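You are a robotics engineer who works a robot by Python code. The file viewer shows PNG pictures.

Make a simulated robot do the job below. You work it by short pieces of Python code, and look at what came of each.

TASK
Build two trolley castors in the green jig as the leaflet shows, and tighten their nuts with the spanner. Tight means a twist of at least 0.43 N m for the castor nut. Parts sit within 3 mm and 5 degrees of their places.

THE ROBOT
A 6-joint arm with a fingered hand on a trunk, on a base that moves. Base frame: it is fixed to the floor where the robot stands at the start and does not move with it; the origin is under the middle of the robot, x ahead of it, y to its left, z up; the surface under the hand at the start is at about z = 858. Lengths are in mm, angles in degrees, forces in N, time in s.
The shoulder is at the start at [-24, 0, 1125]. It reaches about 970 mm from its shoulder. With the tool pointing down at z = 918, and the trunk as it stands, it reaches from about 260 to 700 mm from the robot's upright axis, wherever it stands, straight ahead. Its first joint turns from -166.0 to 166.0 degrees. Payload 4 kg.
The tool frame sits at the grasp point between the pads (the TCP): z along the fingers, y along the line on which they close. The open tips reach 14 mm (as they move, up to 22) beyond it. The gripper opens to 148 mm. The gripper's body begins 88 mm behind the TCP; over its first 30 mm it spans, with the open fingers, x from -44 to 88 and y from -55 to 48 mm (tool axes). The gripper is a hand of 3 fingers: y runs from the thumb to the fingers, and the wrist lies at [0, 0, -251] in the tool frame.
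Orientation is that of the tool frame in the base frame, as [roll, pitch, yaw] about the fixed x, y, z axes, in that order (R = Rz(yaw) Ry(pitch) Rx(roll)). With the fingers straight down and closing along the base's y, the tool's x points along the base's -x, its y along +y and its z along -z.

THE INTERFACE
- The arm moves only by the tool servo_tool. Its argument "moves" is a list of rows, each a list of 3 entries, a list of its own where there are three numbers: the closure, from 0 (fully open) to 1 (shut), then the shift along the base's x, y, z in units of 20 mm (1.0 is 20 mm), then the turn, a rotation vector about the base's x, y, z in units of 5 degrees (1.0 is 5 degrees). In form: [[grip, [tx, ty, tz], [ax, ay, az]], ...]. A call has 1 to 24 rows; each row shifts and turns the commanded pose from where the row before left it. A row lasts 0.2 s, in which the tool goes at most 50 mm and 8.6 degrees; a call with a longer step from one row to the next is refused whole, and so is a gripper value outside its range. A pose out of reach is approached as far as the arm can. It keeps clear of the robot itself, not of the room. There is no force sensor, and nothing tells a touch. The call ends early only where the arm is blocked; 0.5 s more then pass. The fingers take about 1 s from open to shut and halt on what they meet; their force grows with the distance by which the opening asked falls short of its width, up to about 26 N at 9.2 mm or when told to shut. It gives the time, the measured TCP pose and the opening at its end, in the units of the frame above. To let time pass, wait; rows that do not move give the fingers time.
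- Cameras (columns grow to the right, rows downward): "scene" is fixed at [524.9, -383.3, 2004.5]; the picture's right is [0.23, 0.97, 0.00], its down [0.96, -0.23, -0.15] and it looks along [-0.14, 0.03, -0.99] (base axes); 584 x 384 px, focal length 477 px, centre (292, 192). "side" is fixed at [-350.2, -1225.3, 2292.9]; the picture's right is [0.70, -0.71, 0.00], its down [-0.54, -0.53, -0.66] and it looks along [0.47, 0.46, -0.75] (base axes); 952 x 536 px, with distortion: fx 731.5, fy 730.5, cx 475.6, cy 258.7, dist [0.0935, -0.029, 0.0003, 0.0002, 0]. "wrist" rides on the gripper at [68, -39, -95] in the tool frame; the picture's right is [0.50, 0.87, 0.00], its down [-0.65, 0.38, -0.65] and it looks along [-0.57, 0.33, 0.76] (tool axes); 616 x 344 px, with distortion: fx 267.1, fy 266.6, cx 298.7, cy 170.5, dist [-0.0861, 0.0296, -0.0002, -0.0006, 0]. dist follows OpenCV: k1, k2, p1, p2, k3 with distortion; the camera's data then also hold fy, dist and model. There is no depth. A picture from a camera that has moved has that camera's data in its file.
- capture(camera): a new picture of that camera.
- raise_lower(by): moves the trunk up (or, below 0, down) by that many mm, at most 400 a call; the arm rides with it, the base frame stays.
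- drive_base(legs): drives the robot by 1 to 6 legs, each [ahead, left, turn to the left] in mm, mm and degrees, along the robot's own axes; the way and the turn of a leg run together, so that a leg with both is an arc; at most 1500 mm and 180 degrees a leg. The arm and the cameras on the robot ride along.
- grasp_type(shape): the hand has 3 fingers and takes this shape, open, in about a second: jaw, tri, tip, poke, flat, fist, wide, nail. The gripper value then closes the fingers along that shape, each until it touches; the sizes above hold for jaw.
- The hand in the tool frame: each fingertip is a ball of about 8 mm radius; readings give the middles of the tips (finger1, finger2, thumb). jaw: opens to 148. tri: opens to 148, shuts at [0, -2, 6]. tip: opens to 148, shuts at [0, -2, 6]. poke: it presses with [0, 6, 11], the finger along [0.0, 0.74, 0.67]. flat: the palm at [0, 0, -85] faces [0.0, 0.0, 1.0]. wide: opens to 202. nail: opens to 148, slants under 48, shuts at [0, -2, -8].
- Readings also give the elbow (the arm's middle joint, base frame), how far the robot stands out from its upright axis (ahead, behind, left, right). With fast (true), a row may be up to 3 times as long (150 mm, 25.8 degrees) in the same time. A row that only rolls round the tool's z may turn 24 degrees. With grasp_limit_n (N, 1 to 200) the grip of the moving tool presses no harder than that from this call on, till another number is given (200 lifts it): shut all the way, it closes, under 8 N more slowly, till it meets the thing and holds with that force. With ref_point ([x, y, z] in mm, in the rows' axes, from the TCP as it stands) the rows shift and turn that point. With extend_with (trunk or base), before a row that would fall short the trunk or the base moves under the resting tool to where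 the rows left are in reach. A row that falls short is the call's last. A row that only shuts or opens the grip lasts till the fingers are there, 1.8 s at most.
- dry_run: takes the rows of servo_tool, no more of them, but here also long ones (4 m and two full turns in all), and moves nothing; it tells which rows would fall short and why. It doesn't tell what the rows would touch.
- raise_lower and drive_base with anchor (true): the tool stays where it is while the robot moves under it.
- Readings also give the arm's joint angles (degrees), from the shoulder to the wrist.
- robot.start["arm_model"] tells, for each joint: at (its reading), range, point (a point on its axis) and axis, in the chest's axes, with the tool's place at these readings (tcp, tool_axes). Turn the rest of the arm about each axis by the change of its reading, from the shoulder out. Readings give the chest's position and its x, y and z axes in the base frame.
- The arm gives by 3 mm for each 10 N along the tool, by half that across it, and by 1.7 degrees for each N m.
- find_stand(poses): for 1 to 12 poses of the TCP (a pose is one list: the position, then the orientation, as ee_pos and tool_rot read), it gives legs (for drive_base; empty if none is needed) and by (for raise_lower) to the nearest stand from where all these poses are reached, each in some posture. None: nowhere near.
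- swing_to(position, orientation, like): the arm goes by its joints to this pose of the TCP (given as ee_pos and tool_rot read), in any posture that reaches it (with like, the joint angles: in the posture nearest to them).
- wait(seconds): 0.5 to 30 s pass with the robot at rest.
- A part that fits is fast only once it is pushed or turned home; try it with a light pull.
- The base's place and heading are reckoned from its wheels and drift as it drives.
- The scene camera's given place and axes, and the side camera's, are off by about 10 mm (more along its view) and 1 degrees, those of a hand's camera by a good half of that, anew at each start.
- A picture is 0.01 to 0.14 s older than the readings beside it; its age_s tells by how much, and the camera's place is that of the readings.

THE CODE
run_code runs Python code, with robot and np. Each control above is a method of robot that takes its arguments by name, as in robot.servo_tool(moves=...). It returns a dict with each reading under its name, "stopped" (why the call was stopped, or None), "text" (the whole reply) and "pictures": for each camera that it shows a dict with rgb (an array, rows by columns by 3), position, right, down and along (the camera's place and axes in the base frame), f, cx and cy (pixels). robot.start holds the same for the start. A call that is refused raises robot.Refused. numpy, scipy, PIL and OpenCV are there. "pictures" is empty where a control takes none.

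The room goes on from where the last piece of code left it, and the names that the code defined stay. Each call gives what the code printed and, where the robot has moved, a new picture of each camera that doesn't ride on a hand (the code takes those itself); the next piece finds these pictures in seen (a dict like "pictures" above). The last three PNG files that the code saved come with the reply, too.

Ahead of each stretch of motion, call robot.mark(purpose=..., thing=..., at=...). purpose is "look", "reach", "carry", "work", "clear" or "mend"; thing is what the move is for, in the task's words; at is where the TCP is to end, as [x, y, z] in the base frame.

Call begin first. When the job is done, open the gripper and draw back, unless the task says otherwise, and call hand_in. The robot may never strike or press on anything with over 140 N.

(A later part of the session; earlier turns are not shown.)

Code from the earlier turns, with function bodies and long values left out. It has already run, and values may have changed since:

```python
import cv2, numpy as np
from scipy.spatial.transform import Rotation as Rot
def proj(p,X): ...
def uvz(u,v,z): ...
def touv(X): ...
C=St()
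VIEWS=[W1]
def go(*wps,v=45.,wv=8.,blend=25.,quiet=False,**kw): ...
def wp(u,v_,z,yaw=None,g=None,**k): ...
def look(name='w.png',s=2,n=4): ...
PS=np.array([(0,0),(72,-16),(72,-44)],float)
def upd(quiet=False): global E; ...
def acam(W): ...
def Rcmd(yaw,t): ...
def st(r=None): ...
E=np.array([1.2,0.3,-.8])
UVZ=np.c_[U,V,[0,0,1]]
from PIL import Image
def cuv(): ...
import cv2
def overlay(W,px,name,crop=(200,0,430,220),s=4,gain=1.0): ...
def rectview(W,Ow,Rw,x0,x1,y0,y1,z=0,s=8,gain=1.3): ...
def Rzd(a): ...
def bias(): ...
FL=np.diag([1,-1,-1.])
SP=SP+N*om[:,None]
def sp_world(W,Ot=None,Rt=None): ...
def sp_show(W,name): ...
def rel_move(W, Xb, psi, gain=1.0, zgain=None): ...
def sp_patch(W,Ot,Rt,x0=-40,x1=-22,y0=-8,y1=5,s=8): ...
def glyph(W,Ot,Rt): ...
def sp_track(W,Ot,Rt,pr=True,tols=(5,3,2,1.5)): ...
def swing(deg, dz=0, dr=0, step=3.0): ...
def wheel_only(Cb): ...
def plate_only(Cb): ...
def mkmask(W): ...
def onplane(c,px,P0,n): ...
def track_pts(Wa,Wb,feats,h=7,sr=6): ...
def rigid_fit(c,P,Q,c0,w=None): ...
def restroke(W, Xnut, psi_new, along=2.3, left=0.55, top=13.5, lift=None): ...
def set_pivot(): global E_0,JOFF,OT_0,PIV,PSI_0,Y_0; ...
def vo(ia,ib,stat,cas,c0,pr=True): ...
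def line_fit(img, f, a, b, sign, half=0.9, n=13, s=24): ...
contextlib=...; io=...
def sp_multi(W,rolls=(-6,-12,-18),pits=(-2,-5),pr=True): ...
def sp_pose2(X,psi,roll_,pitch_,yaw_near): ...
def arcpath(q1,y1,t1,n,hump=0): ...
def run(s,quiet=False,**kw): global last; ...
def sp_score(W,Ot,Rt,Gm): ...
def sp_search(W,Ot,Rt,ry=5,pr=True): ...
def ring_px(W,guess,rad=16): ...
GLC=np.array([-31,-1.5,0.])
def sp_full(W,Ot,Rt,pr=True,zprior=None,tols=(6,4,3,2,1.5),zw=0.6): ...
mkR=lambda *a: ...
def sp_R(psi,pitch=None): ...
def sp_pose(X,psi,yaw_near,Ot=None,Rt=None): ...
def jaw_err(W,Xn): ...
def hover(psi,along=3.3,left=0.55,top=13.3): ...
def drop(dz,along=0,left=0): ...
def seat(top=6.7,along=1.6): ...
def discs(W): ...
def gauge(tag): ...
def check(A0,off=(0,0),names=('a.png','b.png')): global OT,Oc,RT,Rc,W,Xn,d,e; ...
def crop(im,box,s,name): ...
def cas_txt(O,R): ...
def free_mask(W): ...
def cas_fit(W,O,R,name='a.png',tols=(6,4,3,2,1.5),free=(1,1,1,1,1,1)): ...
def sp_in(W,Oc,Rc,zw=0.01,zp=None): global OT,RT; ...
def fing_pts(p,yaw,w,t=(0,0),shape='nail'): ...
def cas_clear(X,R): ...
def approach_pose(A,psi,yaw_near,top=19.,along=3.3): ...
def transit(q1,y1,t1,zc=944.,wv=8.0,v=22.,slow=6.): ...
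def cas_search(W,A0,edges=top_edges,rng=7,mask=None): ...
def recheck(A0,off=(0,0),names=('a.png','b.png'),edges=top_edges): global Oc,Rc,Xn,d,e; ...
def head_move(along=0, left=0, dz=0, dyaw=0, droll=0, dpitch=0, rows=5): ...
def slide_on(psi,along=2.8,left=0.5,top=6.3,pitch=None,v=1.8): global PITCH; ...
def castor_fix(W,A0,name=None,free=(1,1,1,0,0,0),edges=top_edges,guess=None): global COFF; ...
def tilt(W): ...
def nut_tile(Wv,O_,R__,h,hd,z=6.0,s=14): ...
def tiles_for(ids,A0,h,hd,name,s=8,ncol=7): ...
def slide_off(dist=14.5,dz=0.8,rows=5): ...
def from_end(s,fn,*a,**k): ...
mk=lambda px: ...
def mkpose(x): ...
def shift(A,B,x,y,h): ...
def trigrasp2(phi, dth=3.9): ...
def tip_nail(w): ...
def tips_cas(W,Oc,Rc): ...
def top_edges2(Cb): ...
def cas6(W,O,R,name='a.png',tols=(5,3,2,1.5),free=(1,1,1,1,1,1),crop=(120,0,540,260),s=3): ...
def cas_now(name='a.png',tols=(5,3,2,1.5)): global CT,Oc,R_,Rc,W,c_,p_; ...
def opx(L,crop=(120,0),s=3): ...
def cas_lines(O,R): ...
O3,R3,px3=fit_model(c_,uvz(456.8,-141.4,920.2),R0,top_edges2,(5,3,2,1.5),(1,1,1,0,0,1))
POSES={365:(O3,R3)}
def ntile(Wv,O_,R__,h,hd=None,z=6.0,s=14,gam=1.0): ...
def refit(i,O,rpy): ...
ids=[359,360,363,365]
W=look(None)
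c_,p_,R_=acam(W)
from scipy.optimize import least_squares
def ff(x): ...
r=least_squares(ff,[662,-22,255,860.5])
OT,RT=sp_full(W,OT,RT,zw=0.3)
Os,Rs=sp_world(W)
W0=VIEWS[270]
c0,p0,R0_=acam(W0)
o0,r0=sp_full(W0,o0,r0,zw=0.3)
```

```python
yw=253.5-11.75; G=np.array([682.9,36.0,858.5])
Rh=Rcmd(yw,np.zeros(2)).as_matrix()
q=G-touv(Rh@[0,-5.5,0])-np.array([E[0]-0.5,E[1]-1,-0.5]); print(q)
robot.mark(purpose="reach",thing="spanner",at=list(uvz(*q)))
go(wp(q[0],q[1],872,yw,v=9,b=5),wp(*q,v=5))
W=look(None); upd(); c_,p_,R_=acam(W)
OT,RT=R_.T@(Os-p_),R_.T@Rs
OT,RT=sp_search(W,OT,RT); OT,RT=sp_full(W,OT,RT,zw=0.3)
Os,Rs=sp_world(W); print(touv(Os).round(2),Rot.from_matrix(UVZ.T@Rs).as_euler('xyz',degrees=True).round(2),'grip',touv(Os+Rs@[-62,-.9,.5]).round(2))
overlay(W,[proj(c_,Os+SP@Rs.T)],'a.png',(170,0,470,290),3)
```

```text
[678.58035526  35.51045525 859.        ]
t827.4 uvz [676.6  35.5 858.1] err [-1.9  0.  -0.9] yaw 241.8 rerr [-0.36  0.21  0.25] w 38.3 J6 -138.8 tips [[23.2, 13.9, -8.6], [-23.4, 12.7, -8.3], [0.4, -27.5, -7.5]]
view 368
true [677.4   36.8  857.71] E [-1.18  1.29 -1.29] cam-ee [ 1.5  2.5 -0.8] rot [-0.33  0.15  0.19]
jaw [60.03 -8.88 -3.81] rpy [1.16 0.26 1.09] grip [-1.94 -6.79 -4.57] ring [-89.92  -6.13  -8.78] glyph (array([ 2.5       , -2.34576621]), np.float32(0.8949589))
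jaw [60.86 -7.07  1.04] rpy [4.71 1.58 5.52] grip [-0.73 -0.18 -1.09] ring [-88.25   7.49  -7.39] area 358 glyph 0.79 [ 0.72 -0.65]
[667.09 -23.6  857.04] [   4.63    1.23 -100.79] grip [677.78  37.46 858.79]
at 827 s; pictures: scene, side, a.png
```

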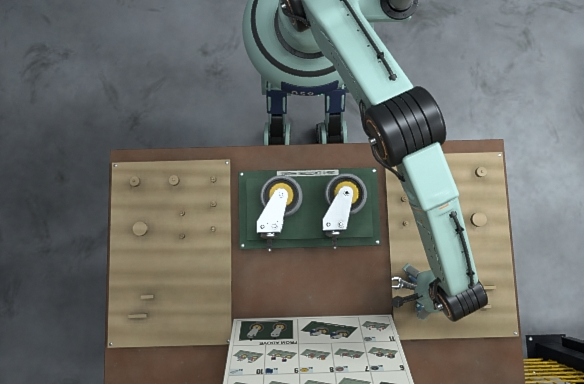

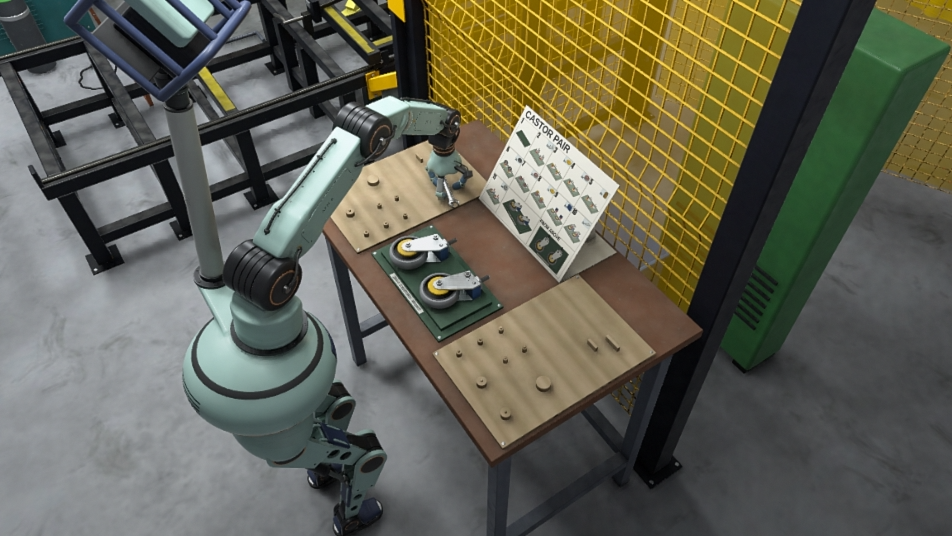

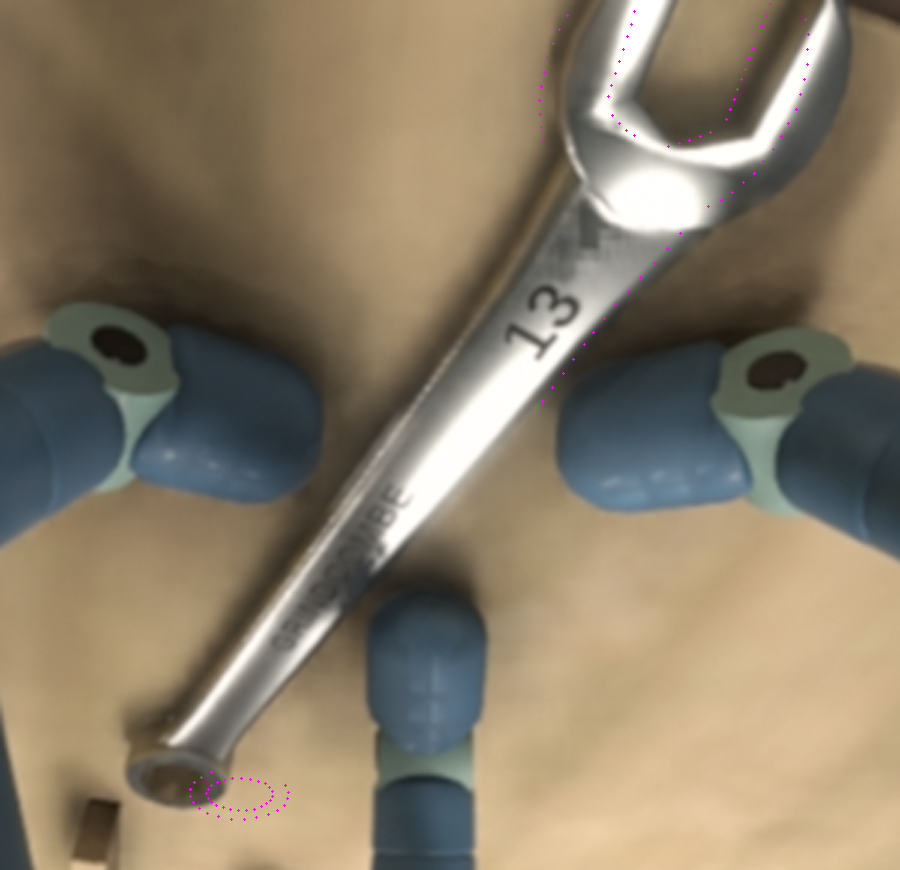

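```python
def sp_init(W,ring,gl,z,x0,rp=(0,0)):
    c_,p_,R_=acam(W)
    def mk(x): return uvz(x[0],x[1],x[3]),UVZ@Rot.from_euler('xyz',[rp[0],rp[1],x[2]],degrees=True).as_matrix()
    def ff(x):
        O,R=mk(x); return np.r_[proj(c_,O+R@[-150,0.2,4.3])-ring,proj(c_,O+R@GLC)-gl,(x[3]-z)*.5]
    r=least_squares(ff,np.r_[x0,z]); print(r.x.round(2),r.fun.round(2)); O,R=mk(r.x)
    return R_.T@(O-p_),R_.T@R
OT,RT=sp_init(W,opx([178,780],(170,0),3),opx([543,320],(170,0),3),860.5,[666,-23,253.5])
print(OT,OT+RT@[-62,-.9,.5],glyph(W,OT,RT))
Os,Rs=sp_world(W); overlay(W,[proj(c_,Os+SP@Rs.T)],'a.png',(170,0,470,290),3)
```

```text
[665.47 -24.68 253.56 861.4 ] [ 0.06 -0.18 -0.03  0.05  0.45]
[62.38073627 -5.81184743 -3.30606961] [ 0.38316787 -5.05434528 -4.19359596] (array([ 0.06296303, -0.03054657]), np.float32(0.8958678))
at 827 s; pictures: a.png
```

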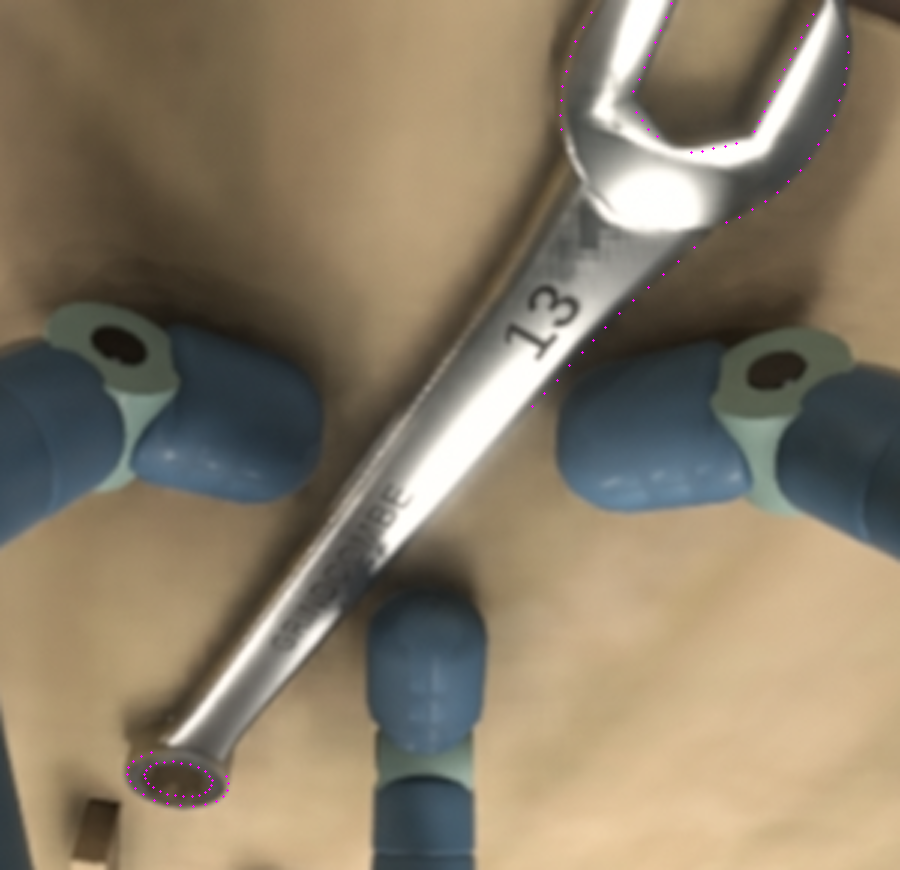

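```python
q=cuv()+[0.2,0,-2.4]
robot.mark(purpose="reach",thing="spanner",at=list(uvz(*q)))
go(wp(*q,v=1.3))
run(np.array([np.r_[C.p,C.yaw,1.0,C.t]]),grasp_limit_n=5)
run(np.array([np.r_[C.p,C.yaw,1.0,C.t]]*3),grasp_limit_n=15)
W=look('w.png'); upd()
```

```text
t827.8 uvz [676.6  35.5 857.6] err [-2.1  0.   1. ] yaw 241.8 rerr [-0.36  0.21  0.25] w 38.5 J6 -138.8 tips [[23.2, 13.9, -8.6], [-23.4, 12.7, -8.3], [0.4, -27.5, -7.5]]
t828.5 uvz [678.8  37.6 858.3] err [-0.   2.1  1.7] yaw 241.8 rerr [-0.29  0.08  0.25] w 28.6 J6 -138.8 tips [[18.1, 9.6, -9.1], [-18.0, 10.7, -8.7], [0.5, -20.9, -9.0]]
t829.6 uvz [676.7  37.6 858.3] err [-2.1  2.1  1.7] yaw 241.8 rerr [-0.29  0.08  0.25] w 10.9 J6 -138.7 tips [[7.3, 5.2, -7.5], [-7.6, 5.3, -7.6], [0.3, -20.1, -7.9]]
view 369
true [676.87  37.94 858.46] E [-1.92  2.42  1.86] cam-ee [0.3 0.7 0.3] rot [-0.22  0.06  0.32]
at 830 s; pictures: scene, side, w.png
```

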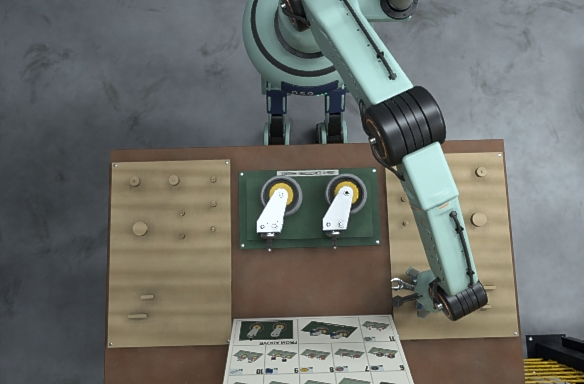

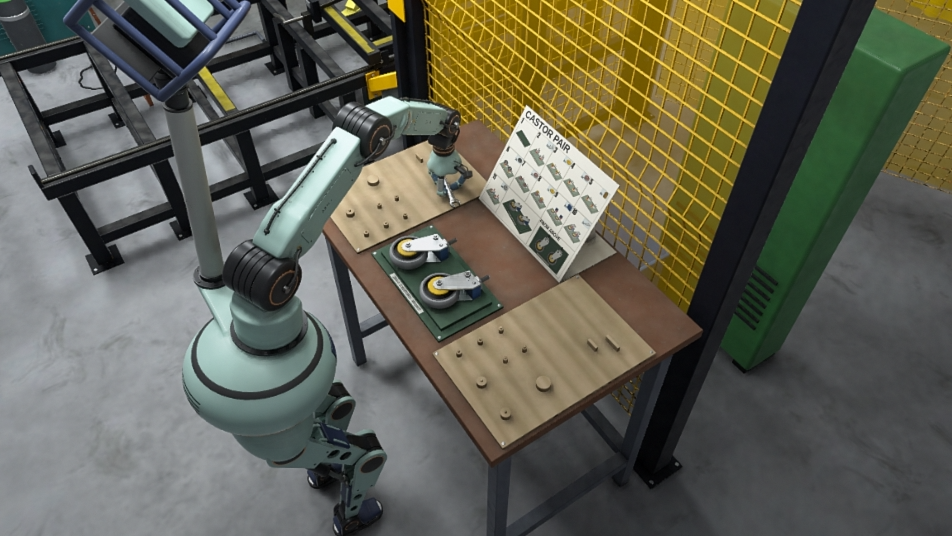

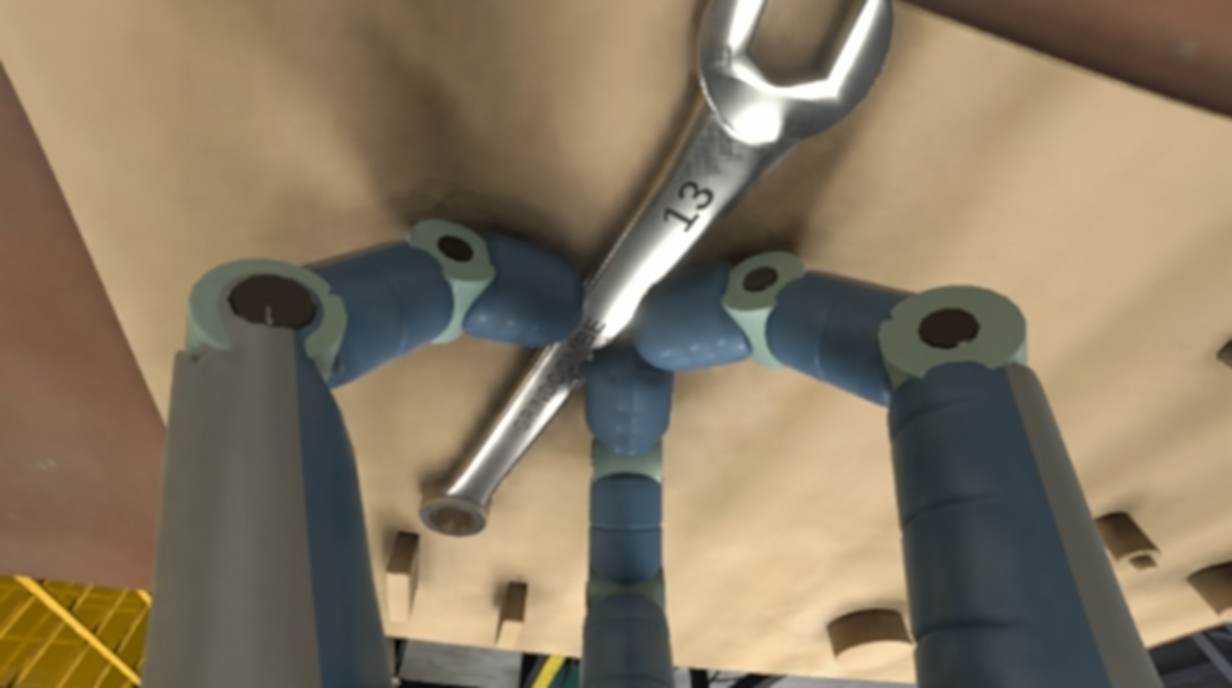

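```python
q=cuv()
robot.mark(purpose="carry",thing="spanner",at=list(uvz(490,-238,930)))
go(wp(q[0],q[1],q[2]+8,v=4,b=0),wp(q[0],q[1],q[2]+32,v=8))
W=look('w.png'); upd(); c_,p_,R_=acam(W)
```

```text
t831.1 uvz [677.3  35.4 886.9] err [-1.5 -0.1 -1.7] yaw 241.8 rerr [-0.36  0.21  0.25] w 8.5 J6 -139.0 tips [[6.8, 4.6, -7.8], [-6.9, 4.3, -8.0], [0.3, -19.3, -7.1]]
view 370
true [678.27  36.01 886.52] E [-0.51  0.5  -2.08] cam-ee [ 2.   1.3 -0.8] rot [-0.39  0.15  0.2 ]
at 831 s; pictures: scene, side, w.png
```

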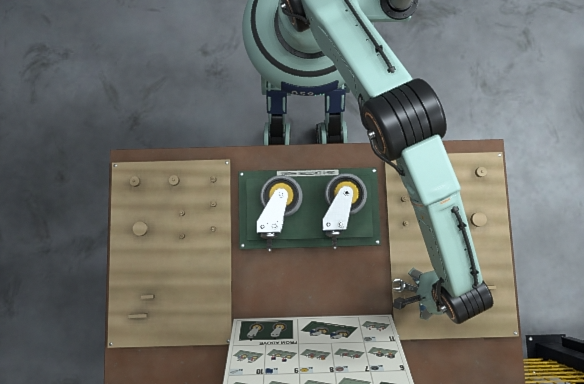

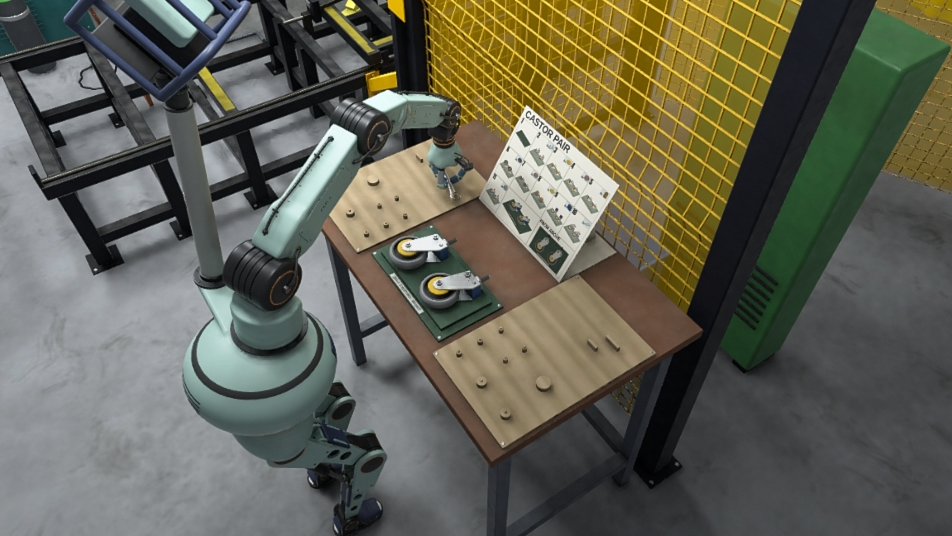

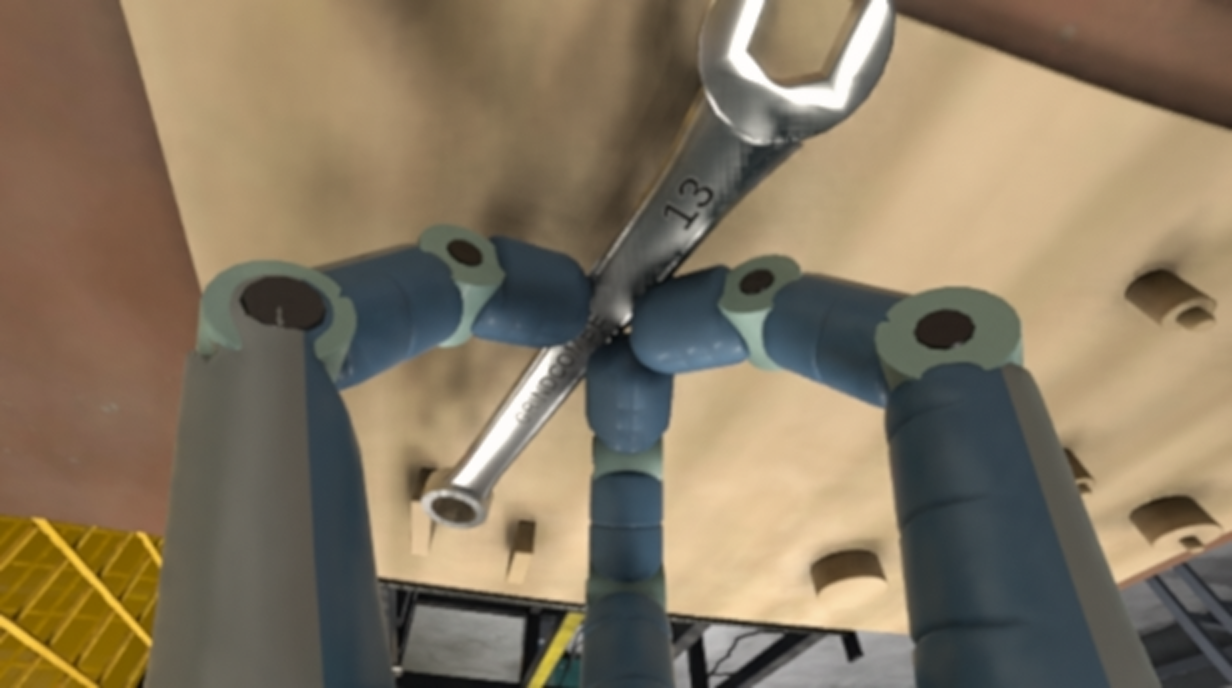

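```python
OT,RT=sp_full(W,OT+[0,-1.5,0],RT,zprior=-3.5,zw=1)
Os,Rs=sp_world(W); print(touv(Os).round(2),Rot.from_matrix(UVZ.T@Rs).as_euler('xyz',degrees=True).round(2))
overlay(W,[proj(c_,Os+SP@Rs.T)],'b.png',(170,0,470,290),3)
psi_h=Rot.from_matrix(UVZ.T@Rs).as_euler('xyz',degrees=True)[2]%360-C.yaw
yw=264-psi_h
Rh=Rcmd(yw,np.zeros(2)).as_matrix()
q=np.array([482,-302,0])-touv(Rh@OT)+[1.5,-1,0]; q[2]=937; print(q,yw)
q0=cuv()
go(wp(q0[0]-12,q0[1]-15,955,v=18,b=30),wp(q[0]+5,q[1]+8,957,yw,v=30,b=25),wp(*q,yw,v=10))
W=look('w.png'); upd(); c_,p_,R_=acam(W)
```

```text
jaw [62.84 -9.26 -3.17] rpy [-5.79 -0.48  0.48] grip [ 0.84 -7.9  -3.24] ring [-87.19  -8.64  -6.17] area 213 glyph 0.91 [-0.02  0.07]
[669.53 -26.87 890.14] [  -5.83   -0.9  -105.82]
[ 481.60682522 -239.51386389  937.        ] 251.57474272643375
would fall short: row 15 (row 15: joint 6 at its end (1 is at the shoulder); short by 14.0 mm and 1.0 degrees; no clear posture reaches the last pose from here; it does with the base 71.0 mm ahead and 71.0 to the left; it does with the tool turned by [-5.0, -14.0, 0.0] degrees about the base axes; with extend_with the robot looks for a place from which the rows are in reach)
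fingertips at the last pose, as now bent (base frame): [[414.0, -336.0, 945.0], [420.0, -323.0, 945.0], [439.0, -337.0, 944.0]]
Traceback (most recent call last):
  File "code447", line 10, in <module>
    go(wp(q0[0]-12,q0[1]-15,955,v=18,b=30),wp(q[0]+5,q[1]+8,957,yw,v=30,b=25),wp(*q,yw,v=10))
    ~~^^^^^^^^^^^^^^^^^^^^^^^^^^^^^^^^^^^^^^^^^^^^^^^^^^^^^^^^^^^^^^^^^^^^^^^^^^^^^^^^^^^^^^^
  File "code7", line 55, in go
    def go(*wps,v=45.,wv=8.,blend=25.,quiet=False,**kw): return run(plan(list(wps),v,wv,blend),quiet,**kw)
                                                                ~~~^^^^^^^^^^^^^^^^^^^^^^^^^^^^^^^^^^^^^^^
  File "code333", line 6, in run
    if 'every row is in reach' not in tx: print(tx); raise RuntimeError('not in reach; nothing moved in this call')
                                                     ^^^^^^^^^^^^^^^^^^^^^^^^^^^^^^^^^^^^^^^^^^^^^^^^^^^^^^^^^^^^^^
RuntimeError: not in reach; nothing moved in this call
at 831 s; pictures: scene, side, b.png
```

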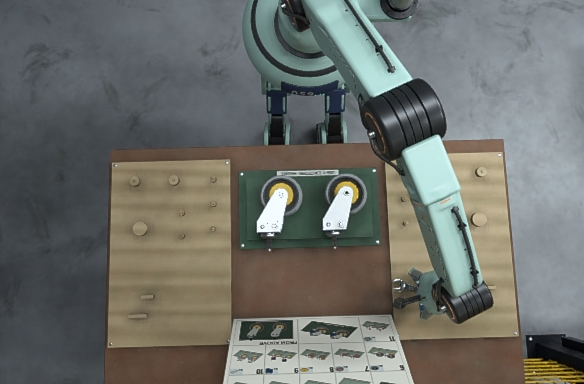

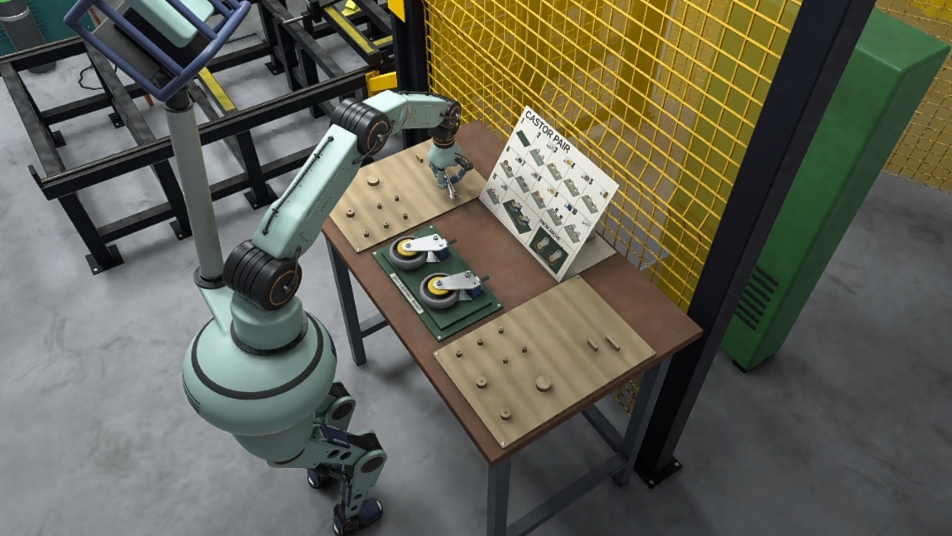

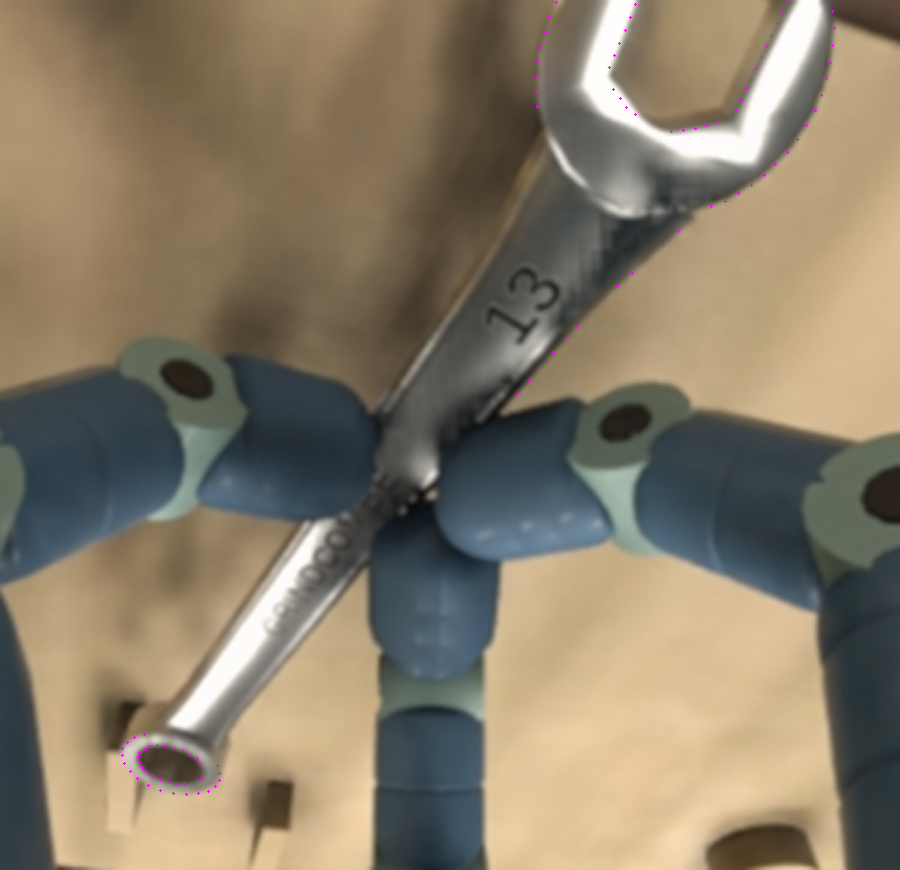

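```python
yw=259-psi_h
Rh=Rcmd(yw,np.zeros(2)).as_matrix()
q=np.array([478.5,-305,0])-touv(Rh@OT)+[1.5,-1,0]; q[2]=937; print(q,yw)
q0=cuv()
go(wp(q0[0]-12,q0[1]-15,955,v=18,b=30),wp(q[0]+5,q[1]+8,957,yw,v=30,b=25),wp(*q,yw,v=10))
W=look('w.png'); upd(); c_,p_,R_=acam(W)
```

```text
[ 483.64721067 -242.59044675  937.        ] 246.57474272643375
t834.9 uvz [ 483.1 -240.   934.3] err [-0.5  2.5 -2.7] yaw 246.6 rerr [-0.33  0.37  0.22] w 8.4 J6 -172.5 tips [[6.8, 4.6, -7.8], [-6.9, 4.3, -8.0], [0.3, -19.3, -7.1]]
view 371
true [ 482.81 -239.41  934.13] E [-0.83  3.18 -2.87] cam-ee [-0.6  1.3 -0.3] rot [-0.32  0.38  0.19]
at 835 s; pictures: scene, side, w.png
```

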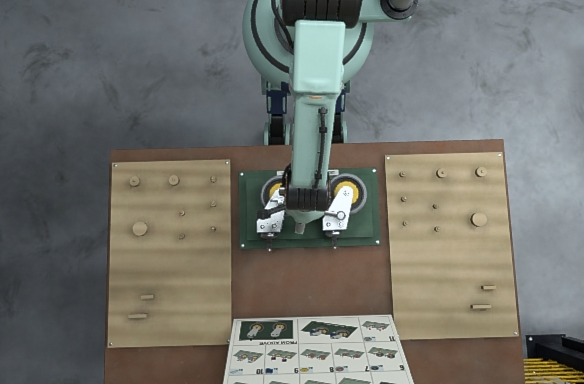

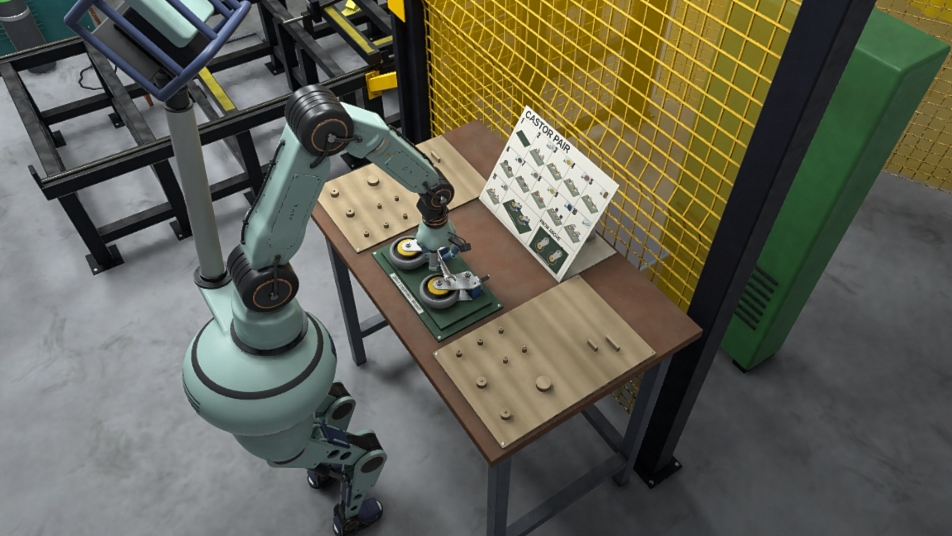

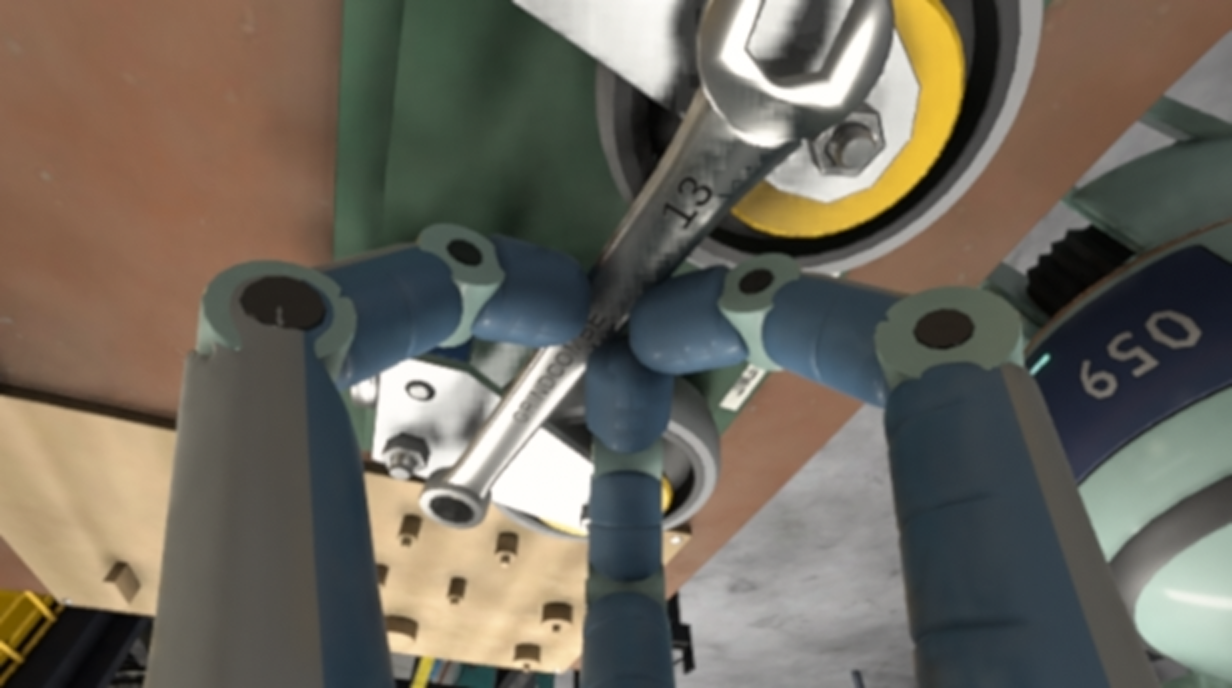

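```python
OT,RT=sp_full(W,OT,RT,zprior=-3.3,zw=1)
Os,Rs=sp_world(W); print(touv(Os).round(2),Rot.from_matrix(UVZ.T@Rs).as_euler('xyz',degrees=True).round(2),'ring',touv(Os+Rs@[-150,0,4.3]).round(1))
q=cuv()+[478.8-touv(Os)[0],-304-touv(Os)[1],-12.6]
robot.mark(purpose="carry",thing="spanner",at=list(uvz(*q)))
go(wp(q[0],q[1],q[2]+4,v=4,b=1),wp(*q,v=2))
W=look(None); upd(); c_,p_,R_=acam(W)
OT,RT=sp_full(W,OT,RT,zprior=-3.3,zw=1)
Os,Rs=sp_world(W); print(touv(Os).round(2),Rot.from_matrix(UVZ.T@Rs).as_euler('xyz',degrees=True).round(2),'ring',touv(Os+Rs@[-150,0,4.3]).round(1))
overlay(W,[proj(c_,Os+SP@Rs.T)],'b.png',(170,0,470,290),3)
```

```text
jaw [62.92 -9.61 -3.14] rpy [-7.21 -0.41  0.46] grip [ 0.93 -8.29 -3.31] ring [-87.11  -9.15  -6.31] area 201 glyph 0.90 [0.01 0.05]
[ 479.73 -302.97  937.64] [  -7.53   -0.8  -101.02] ring [ 509.  -155.8  939.8]
t836.2 uvz [ 481.7 -241.8  923.8] err [-1.   1.9 -0.6] yaw 246.6 rerr [-0.33  0.37  0.22] w 8.4 J6 -172.8 tips [[6.8, 4.6, -7.8], [-6.9, 4.3, -8.0], [0.3, -19.3, -7.1]]
view 372
true [ 481.81 -241.24  923.31] E [-0.91  2.39 -1.09] cam-ee [ 0.2  1.1 -1. ] rot [-0.41  0.31  0.19]
jaw [62.96 -9.51 -2.4 ] rpy [-6.81  0.37  0.44] grip [ 0.97 -8.2  -3.4 ] ring [-87.01  -9.07  -7.61] area 228 glyph 0.91 [0.02 0.02]
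[ 478.6  -304.81  926.17] [-7.0300e+00 -9.0000e-02 -1.0105e+02] ring [ 507.9 -157.7  930.2]
at 836 s; pictures: scene, side, b.png
```

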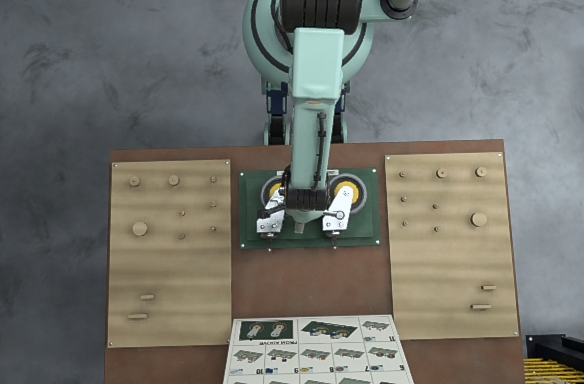

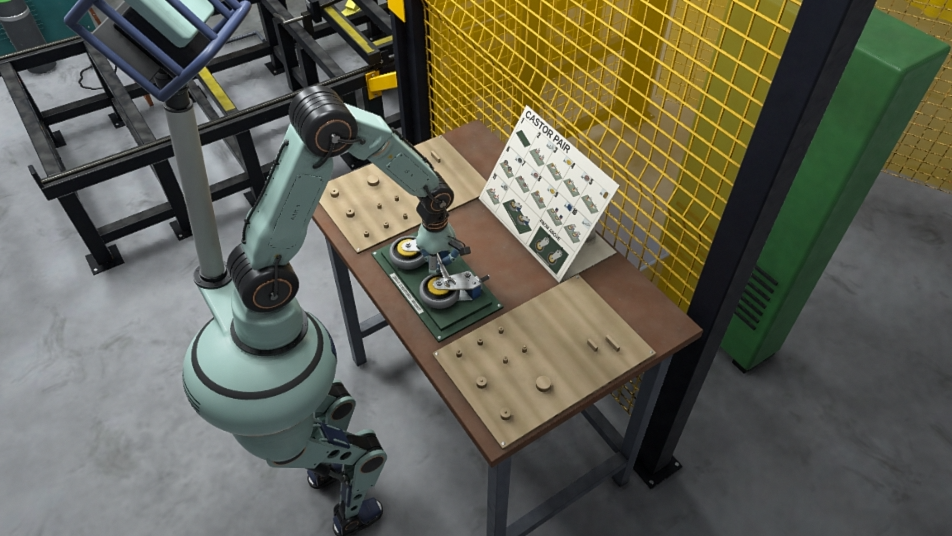

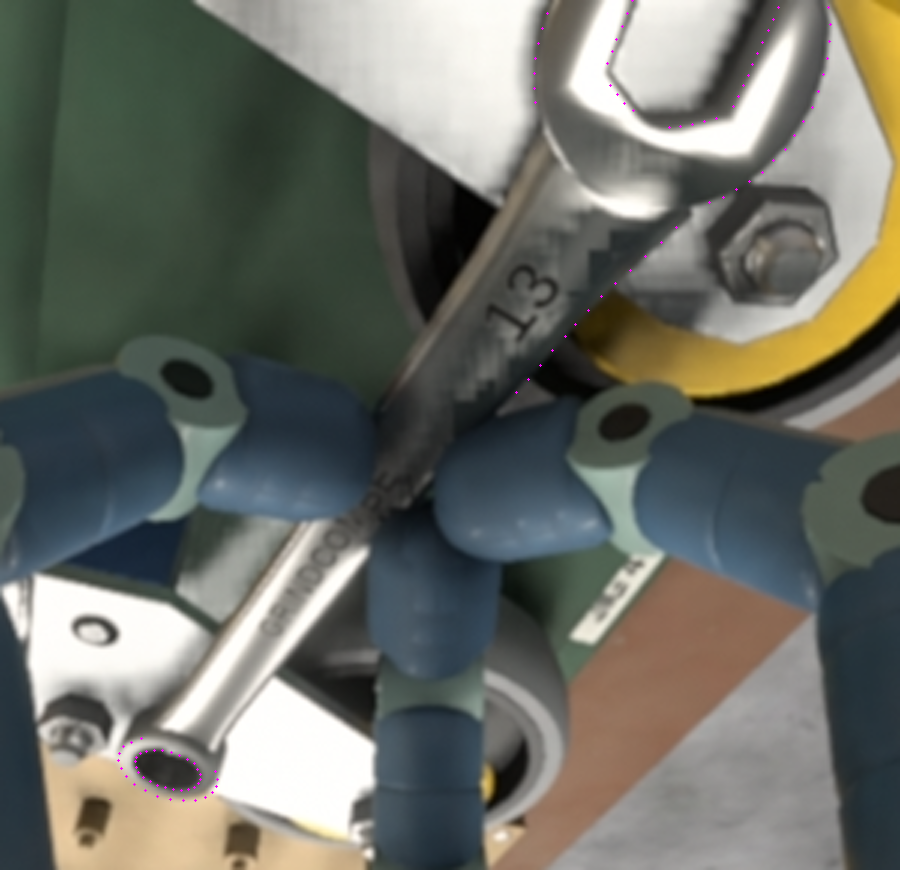

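```python
q=cuv()+[0,0,-1.2]
go(wp(*q,v=1.2,b=0),dict(g=0.9),dict(g=0.80),quiet=True)
last=robot.wait(seconds=0.5); st()
W=look(None); upd(); c_,p_,R_=acam(W)
Rs0=UVZ@Rzd(Rot.from_matrix(UVZ.T@Rs).as_euler('xyz',degrees=True)[2])
OT,RT=R_.T@(uvz(*np.r_[touv(Os)[:2],925.0])-p_),R_.T@Rs0
OT,RT=sp_search(W,OT,RT); OT,RT=sp_full(W,OT,RT,zw=0.5)
Os,Rs=sp_world(W); print(touv(Os).round(2),Rot.from_matrix(UVZ.T@Rs).as_euler('xyz',degrees=True).round(2),'ring',touv(Os+Rs@[-150,0,4.3]).round(1))
overlay(W,[proj(c_,Os+SP@Rs.T)],'b.png',(170,0,470,290),3)
```

```text
t837.8 uvz [ 480.8 -242.1  923. ] err [-1.9  1.6 -0.2] yaw 246.6 rerr [-0.33  0.37  0.22] w 28.6 J6 -172.8 tips [[19.8, 11.3, -8.0], [-20.8, 11.5, -7.9], [-0.4, -22.8, -8.3]]
view 373
true [ 481.34 -241.46  922.35] E [-1.37  2.17 -0.85] cam-ee [ 1.1  1.2 -1.3] rot [-0.44  0.38  0.25]
jaw [62.68 -9.11 -2.99] rpy [ 0.86 -0.27  0.77] grip [ 0.7  -7.37 -3.19] ring [-87.32  -7.23  -6.59] glyph (array([ 0.66255481, -0.22732365]), np.float32(0.9406677))
jaw [62.99 -8.11 -1.29] rpy [0.88 0.74 0.14] grip [ 1.   -7.05 -2.57] ring [-86.94  -7.87  -7.52] area 236 glyph 0.94 [-0.02 -0.03]
[ 476.83 -304.79  924.15] [   0.6     0.23 -101.28] ring [ 506.1 -157.7  929.1]
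at 838 s; pictures: scene, side, b.png
```

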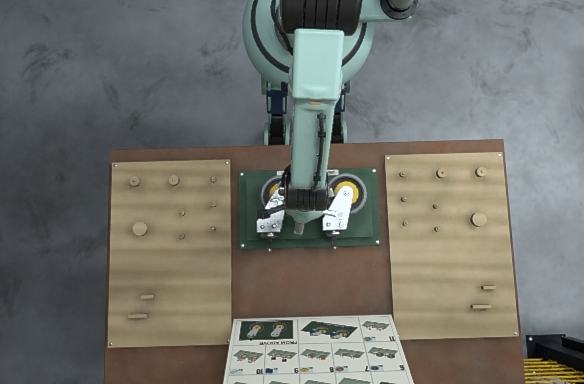

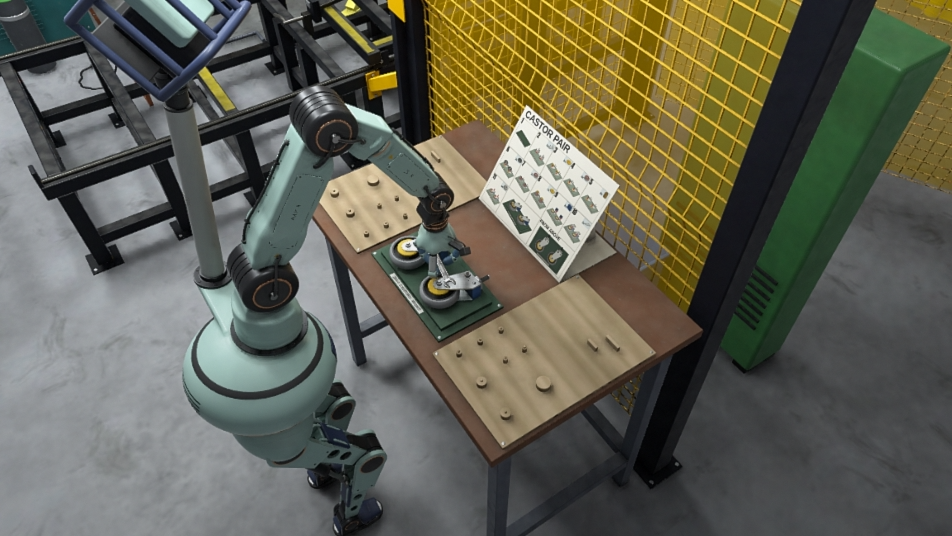

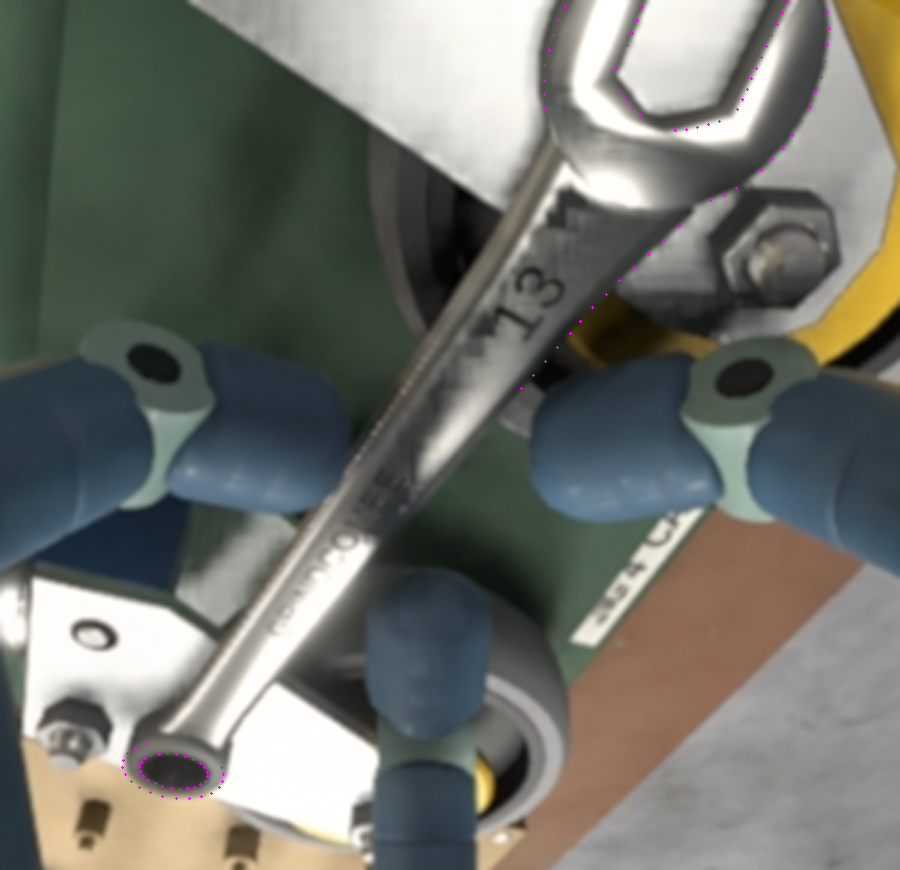

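```python
gp=OT+RT@[-62,-0.9,0.5]
dq=touv(R_@(gp-np.array([0.8,-3.85,-8.85]))); print(dq)
q0=cuv(); q=q0+dq
robot.mark(purpose="reach",thing="spanner",at=list(uvz(*q)))
go(wp(q[0],q[1],q0[2]-1,g=0.79,v=2,b=1),wp(*q,v=2))
W=look(None); upd(); c_,p_,R_=acam(W)
OT,RT=R_.T@(Os-p_),R_.T@Rs
OT,RT=sp_search(W,OT,RT); OT,RT=sp_full(W,OT,RT,zw=0.5)
Os,Rs=sp_world(W); print(touv(Os).round(2),Rot.from_matrix(UVZ.T@Rs).as_euler('xyz',degrees=True).round(2),'ring',touv(Os+Rs@[-150,0,4.3]).round(1))
overlay(W,[proj(c_,Os+SP@Rs.T)],'b.png',(170,0,470,290),3)
```

```text
[ 3.05643612 -0.88035288 -6.29357031]
t839.1 uvz [ 484.4 -242.6  916.1] err [-1.4  1.9 -0.8] yaw 246.6 rerr [-0.33  0.37  0.22] w 30.0 J6 -173.0 tips [[19.8, 11.3, -8.0], [-20.8, 11.5, -7.9], [-0.4, -22.8, -8.3]]
view 374
true [ 484.81 -242.41  915.56] E [-0.96  2.1  -1.34] cam-ee [ 0.9  0.5 -1.1] rot [-0.43  0.41  0.21]
jaw [61.85 -5.41 -8.65] rpy [4.02 0.24 0.43] grip [-0.14 -4.01 -9.34] ring [-88.12  -4.19 -13.57] glyph (array([ 0.35094729, -0.39120148]), np.float32(0.93872845))
jaw [62.11 -4.88 -7.98] rpy [1.38 0.76 0.41] grip [ 0.13 -3.52 -9.28] ring [-87.81  -3.9  -14.28] area 237 glyph 0.95 [-0.03 -0.01]
[ 477.3  -304.19  924.07] [   1.06    0.26 -101.06] ring [ 506. -157.  929.]
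at 839 s; pictures: scene, side, b.png
```

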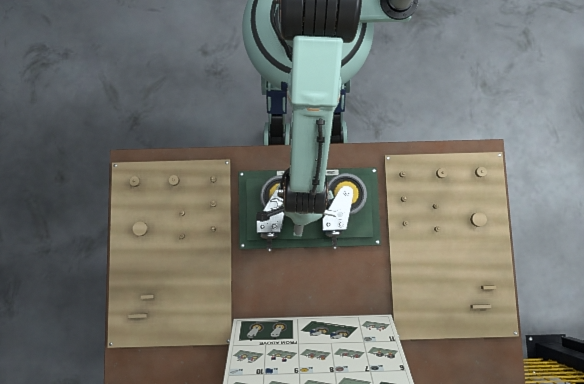

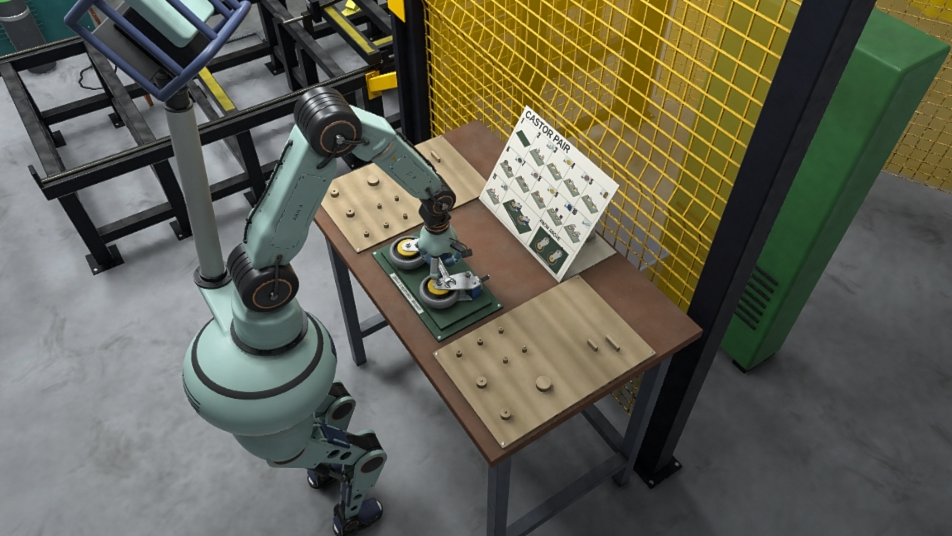

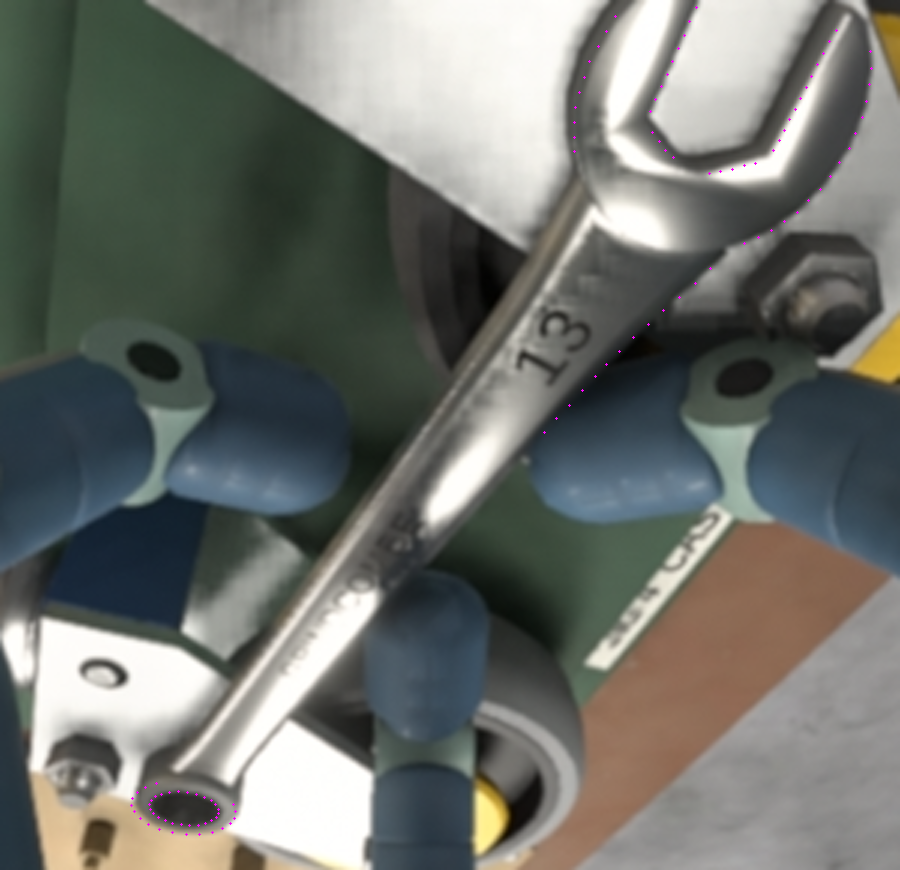

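```python
for i in (301,323,326):
    Wv=VIEWS[i]; print(i,Wv['r']['time'],touv(Wv['r']['ee_pos']).round(1),Wv['r']['width'])
    o,r_=sp_search(Wv,OT,RT,pr=False); o,r_=sp_full(Wv,o,r_,zw=0.5)
    o,r_=sp_full(Wv,o,r_,zw=0.01)
o,r_=sp_full(W,OT,RT,zw=0.01)
```

```text
301 710.9 [ 487.3 -229.5  916.9] 31.5
jaw [61.41 -3.85 -6.93] rpy [-0.22  0.92 -0.52] grip [-0.58 -3.52 -8.43] ring [-88.49  -5.43 -13.63] area 204 glyph 0.90 [-0.02 -0.01]
jaw [61.39 -3.81 -6.83] rpy [-0.25  0.95 -0.53] grip [-0.6  -3.49 -8.36] ring [-88.51  -5.42 -13.62] area 204 glyph 0.90 [-0.03 -0.02]
323 742.7 [ 487.7 -222.9  913.8] 8.1
jaw [60.54  2.55 -1.12] rpy [-23.99   5.67  -1.5 ] grip [-1.07  1.56 -8.06] ring [-88.25  -3.28 -19.76] area 195 glyph 0.20 [ 1.56 -1.2 ]
jaw [60.63  3.   -0.14] rpy [-24.16   6.1   -1.7 ] grip [-0.92  1.8  -7.54] ring [-87.99  -3.35 -19.89] area 195 glyph 0.20 [ 1.44 -1.19]
326 748.6 [ 485.5 -232.7  916.4] 29.3
jaw [61.53 -4.4  -6.94] rpy [ 0.42  0.97 -0.16] grip [-0.45 -3.66 -8.48] ring [-88.37  -4.98 -13.78] area 198 glyph 0.91 [-0.03  0.02]
jaw [61.51 -4.37 -6.86] rpy [ 0.33  1.   -0.16] grip [-0.48 -3.64 -8.43] ring [-88.39  -4.97 -13.77] area 198 glyph 0.91 [-0.04  0.02]
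jaw [62.11 -4.88 -7.98] rpy [1.36 0.76 0.41] grip [ 0.13 -3.52 -9.28] ring [-87.81  -3.9  -14.28] area 237 glyph 0.95 [-0.03 -0.01]
at 839 s; pictures: none, as the robot has not moved
```

```python
q=cuv()+[-0.2,0,0.9]
go(wp(*q,v=1),quiet=True)
W=look(None); upd(); o,r_=sp_full(W,OT,RT,zw=0.01)
if -9.0<(o+r_@[-62,-.9,.5])[2]<-7.4:
    run(np.array([np.r_[C.p,C.yaw,1.0,C.t]]),grasp_limit_n=15)
    W=look('w.png'); upd()
```

```text
view 375
true [ 484.85 -243.32  917.25] E [-0.72  1.19 -0.56] cam-ee [1.  0.5 0.7] rot [-0.37  0.4   0.16]
jaw [61.03 -4.99 -6.41] rpy [1.28 0.75 0.39] grip [-0.95 -3.65 -7.7 ] ring [-88.9   -4.07 -12.68] area 234 glyph 0.96 [-0.03 -0.  ]
t840.7 uvz [ 484.4 -243.6  916.9] err [-1.2  0.9 -0.9] yaw 246.6 rerr [-0.33  0.37  0.22] w 16.1 J6 -173.2 tips [[11.2, 6.8, -7.3], [-10.8, 7.2, -7.1], [0.1, -20.6, -8.2]]
view 376
true [ 484.82 -243.34  917.28] E [-0.75  1.17 -0.52] cam-ee [0.9 0.5 0.8] rot [-0.39  0.38  0.15]
at 841 s; pictures: scene, side, w.png
```

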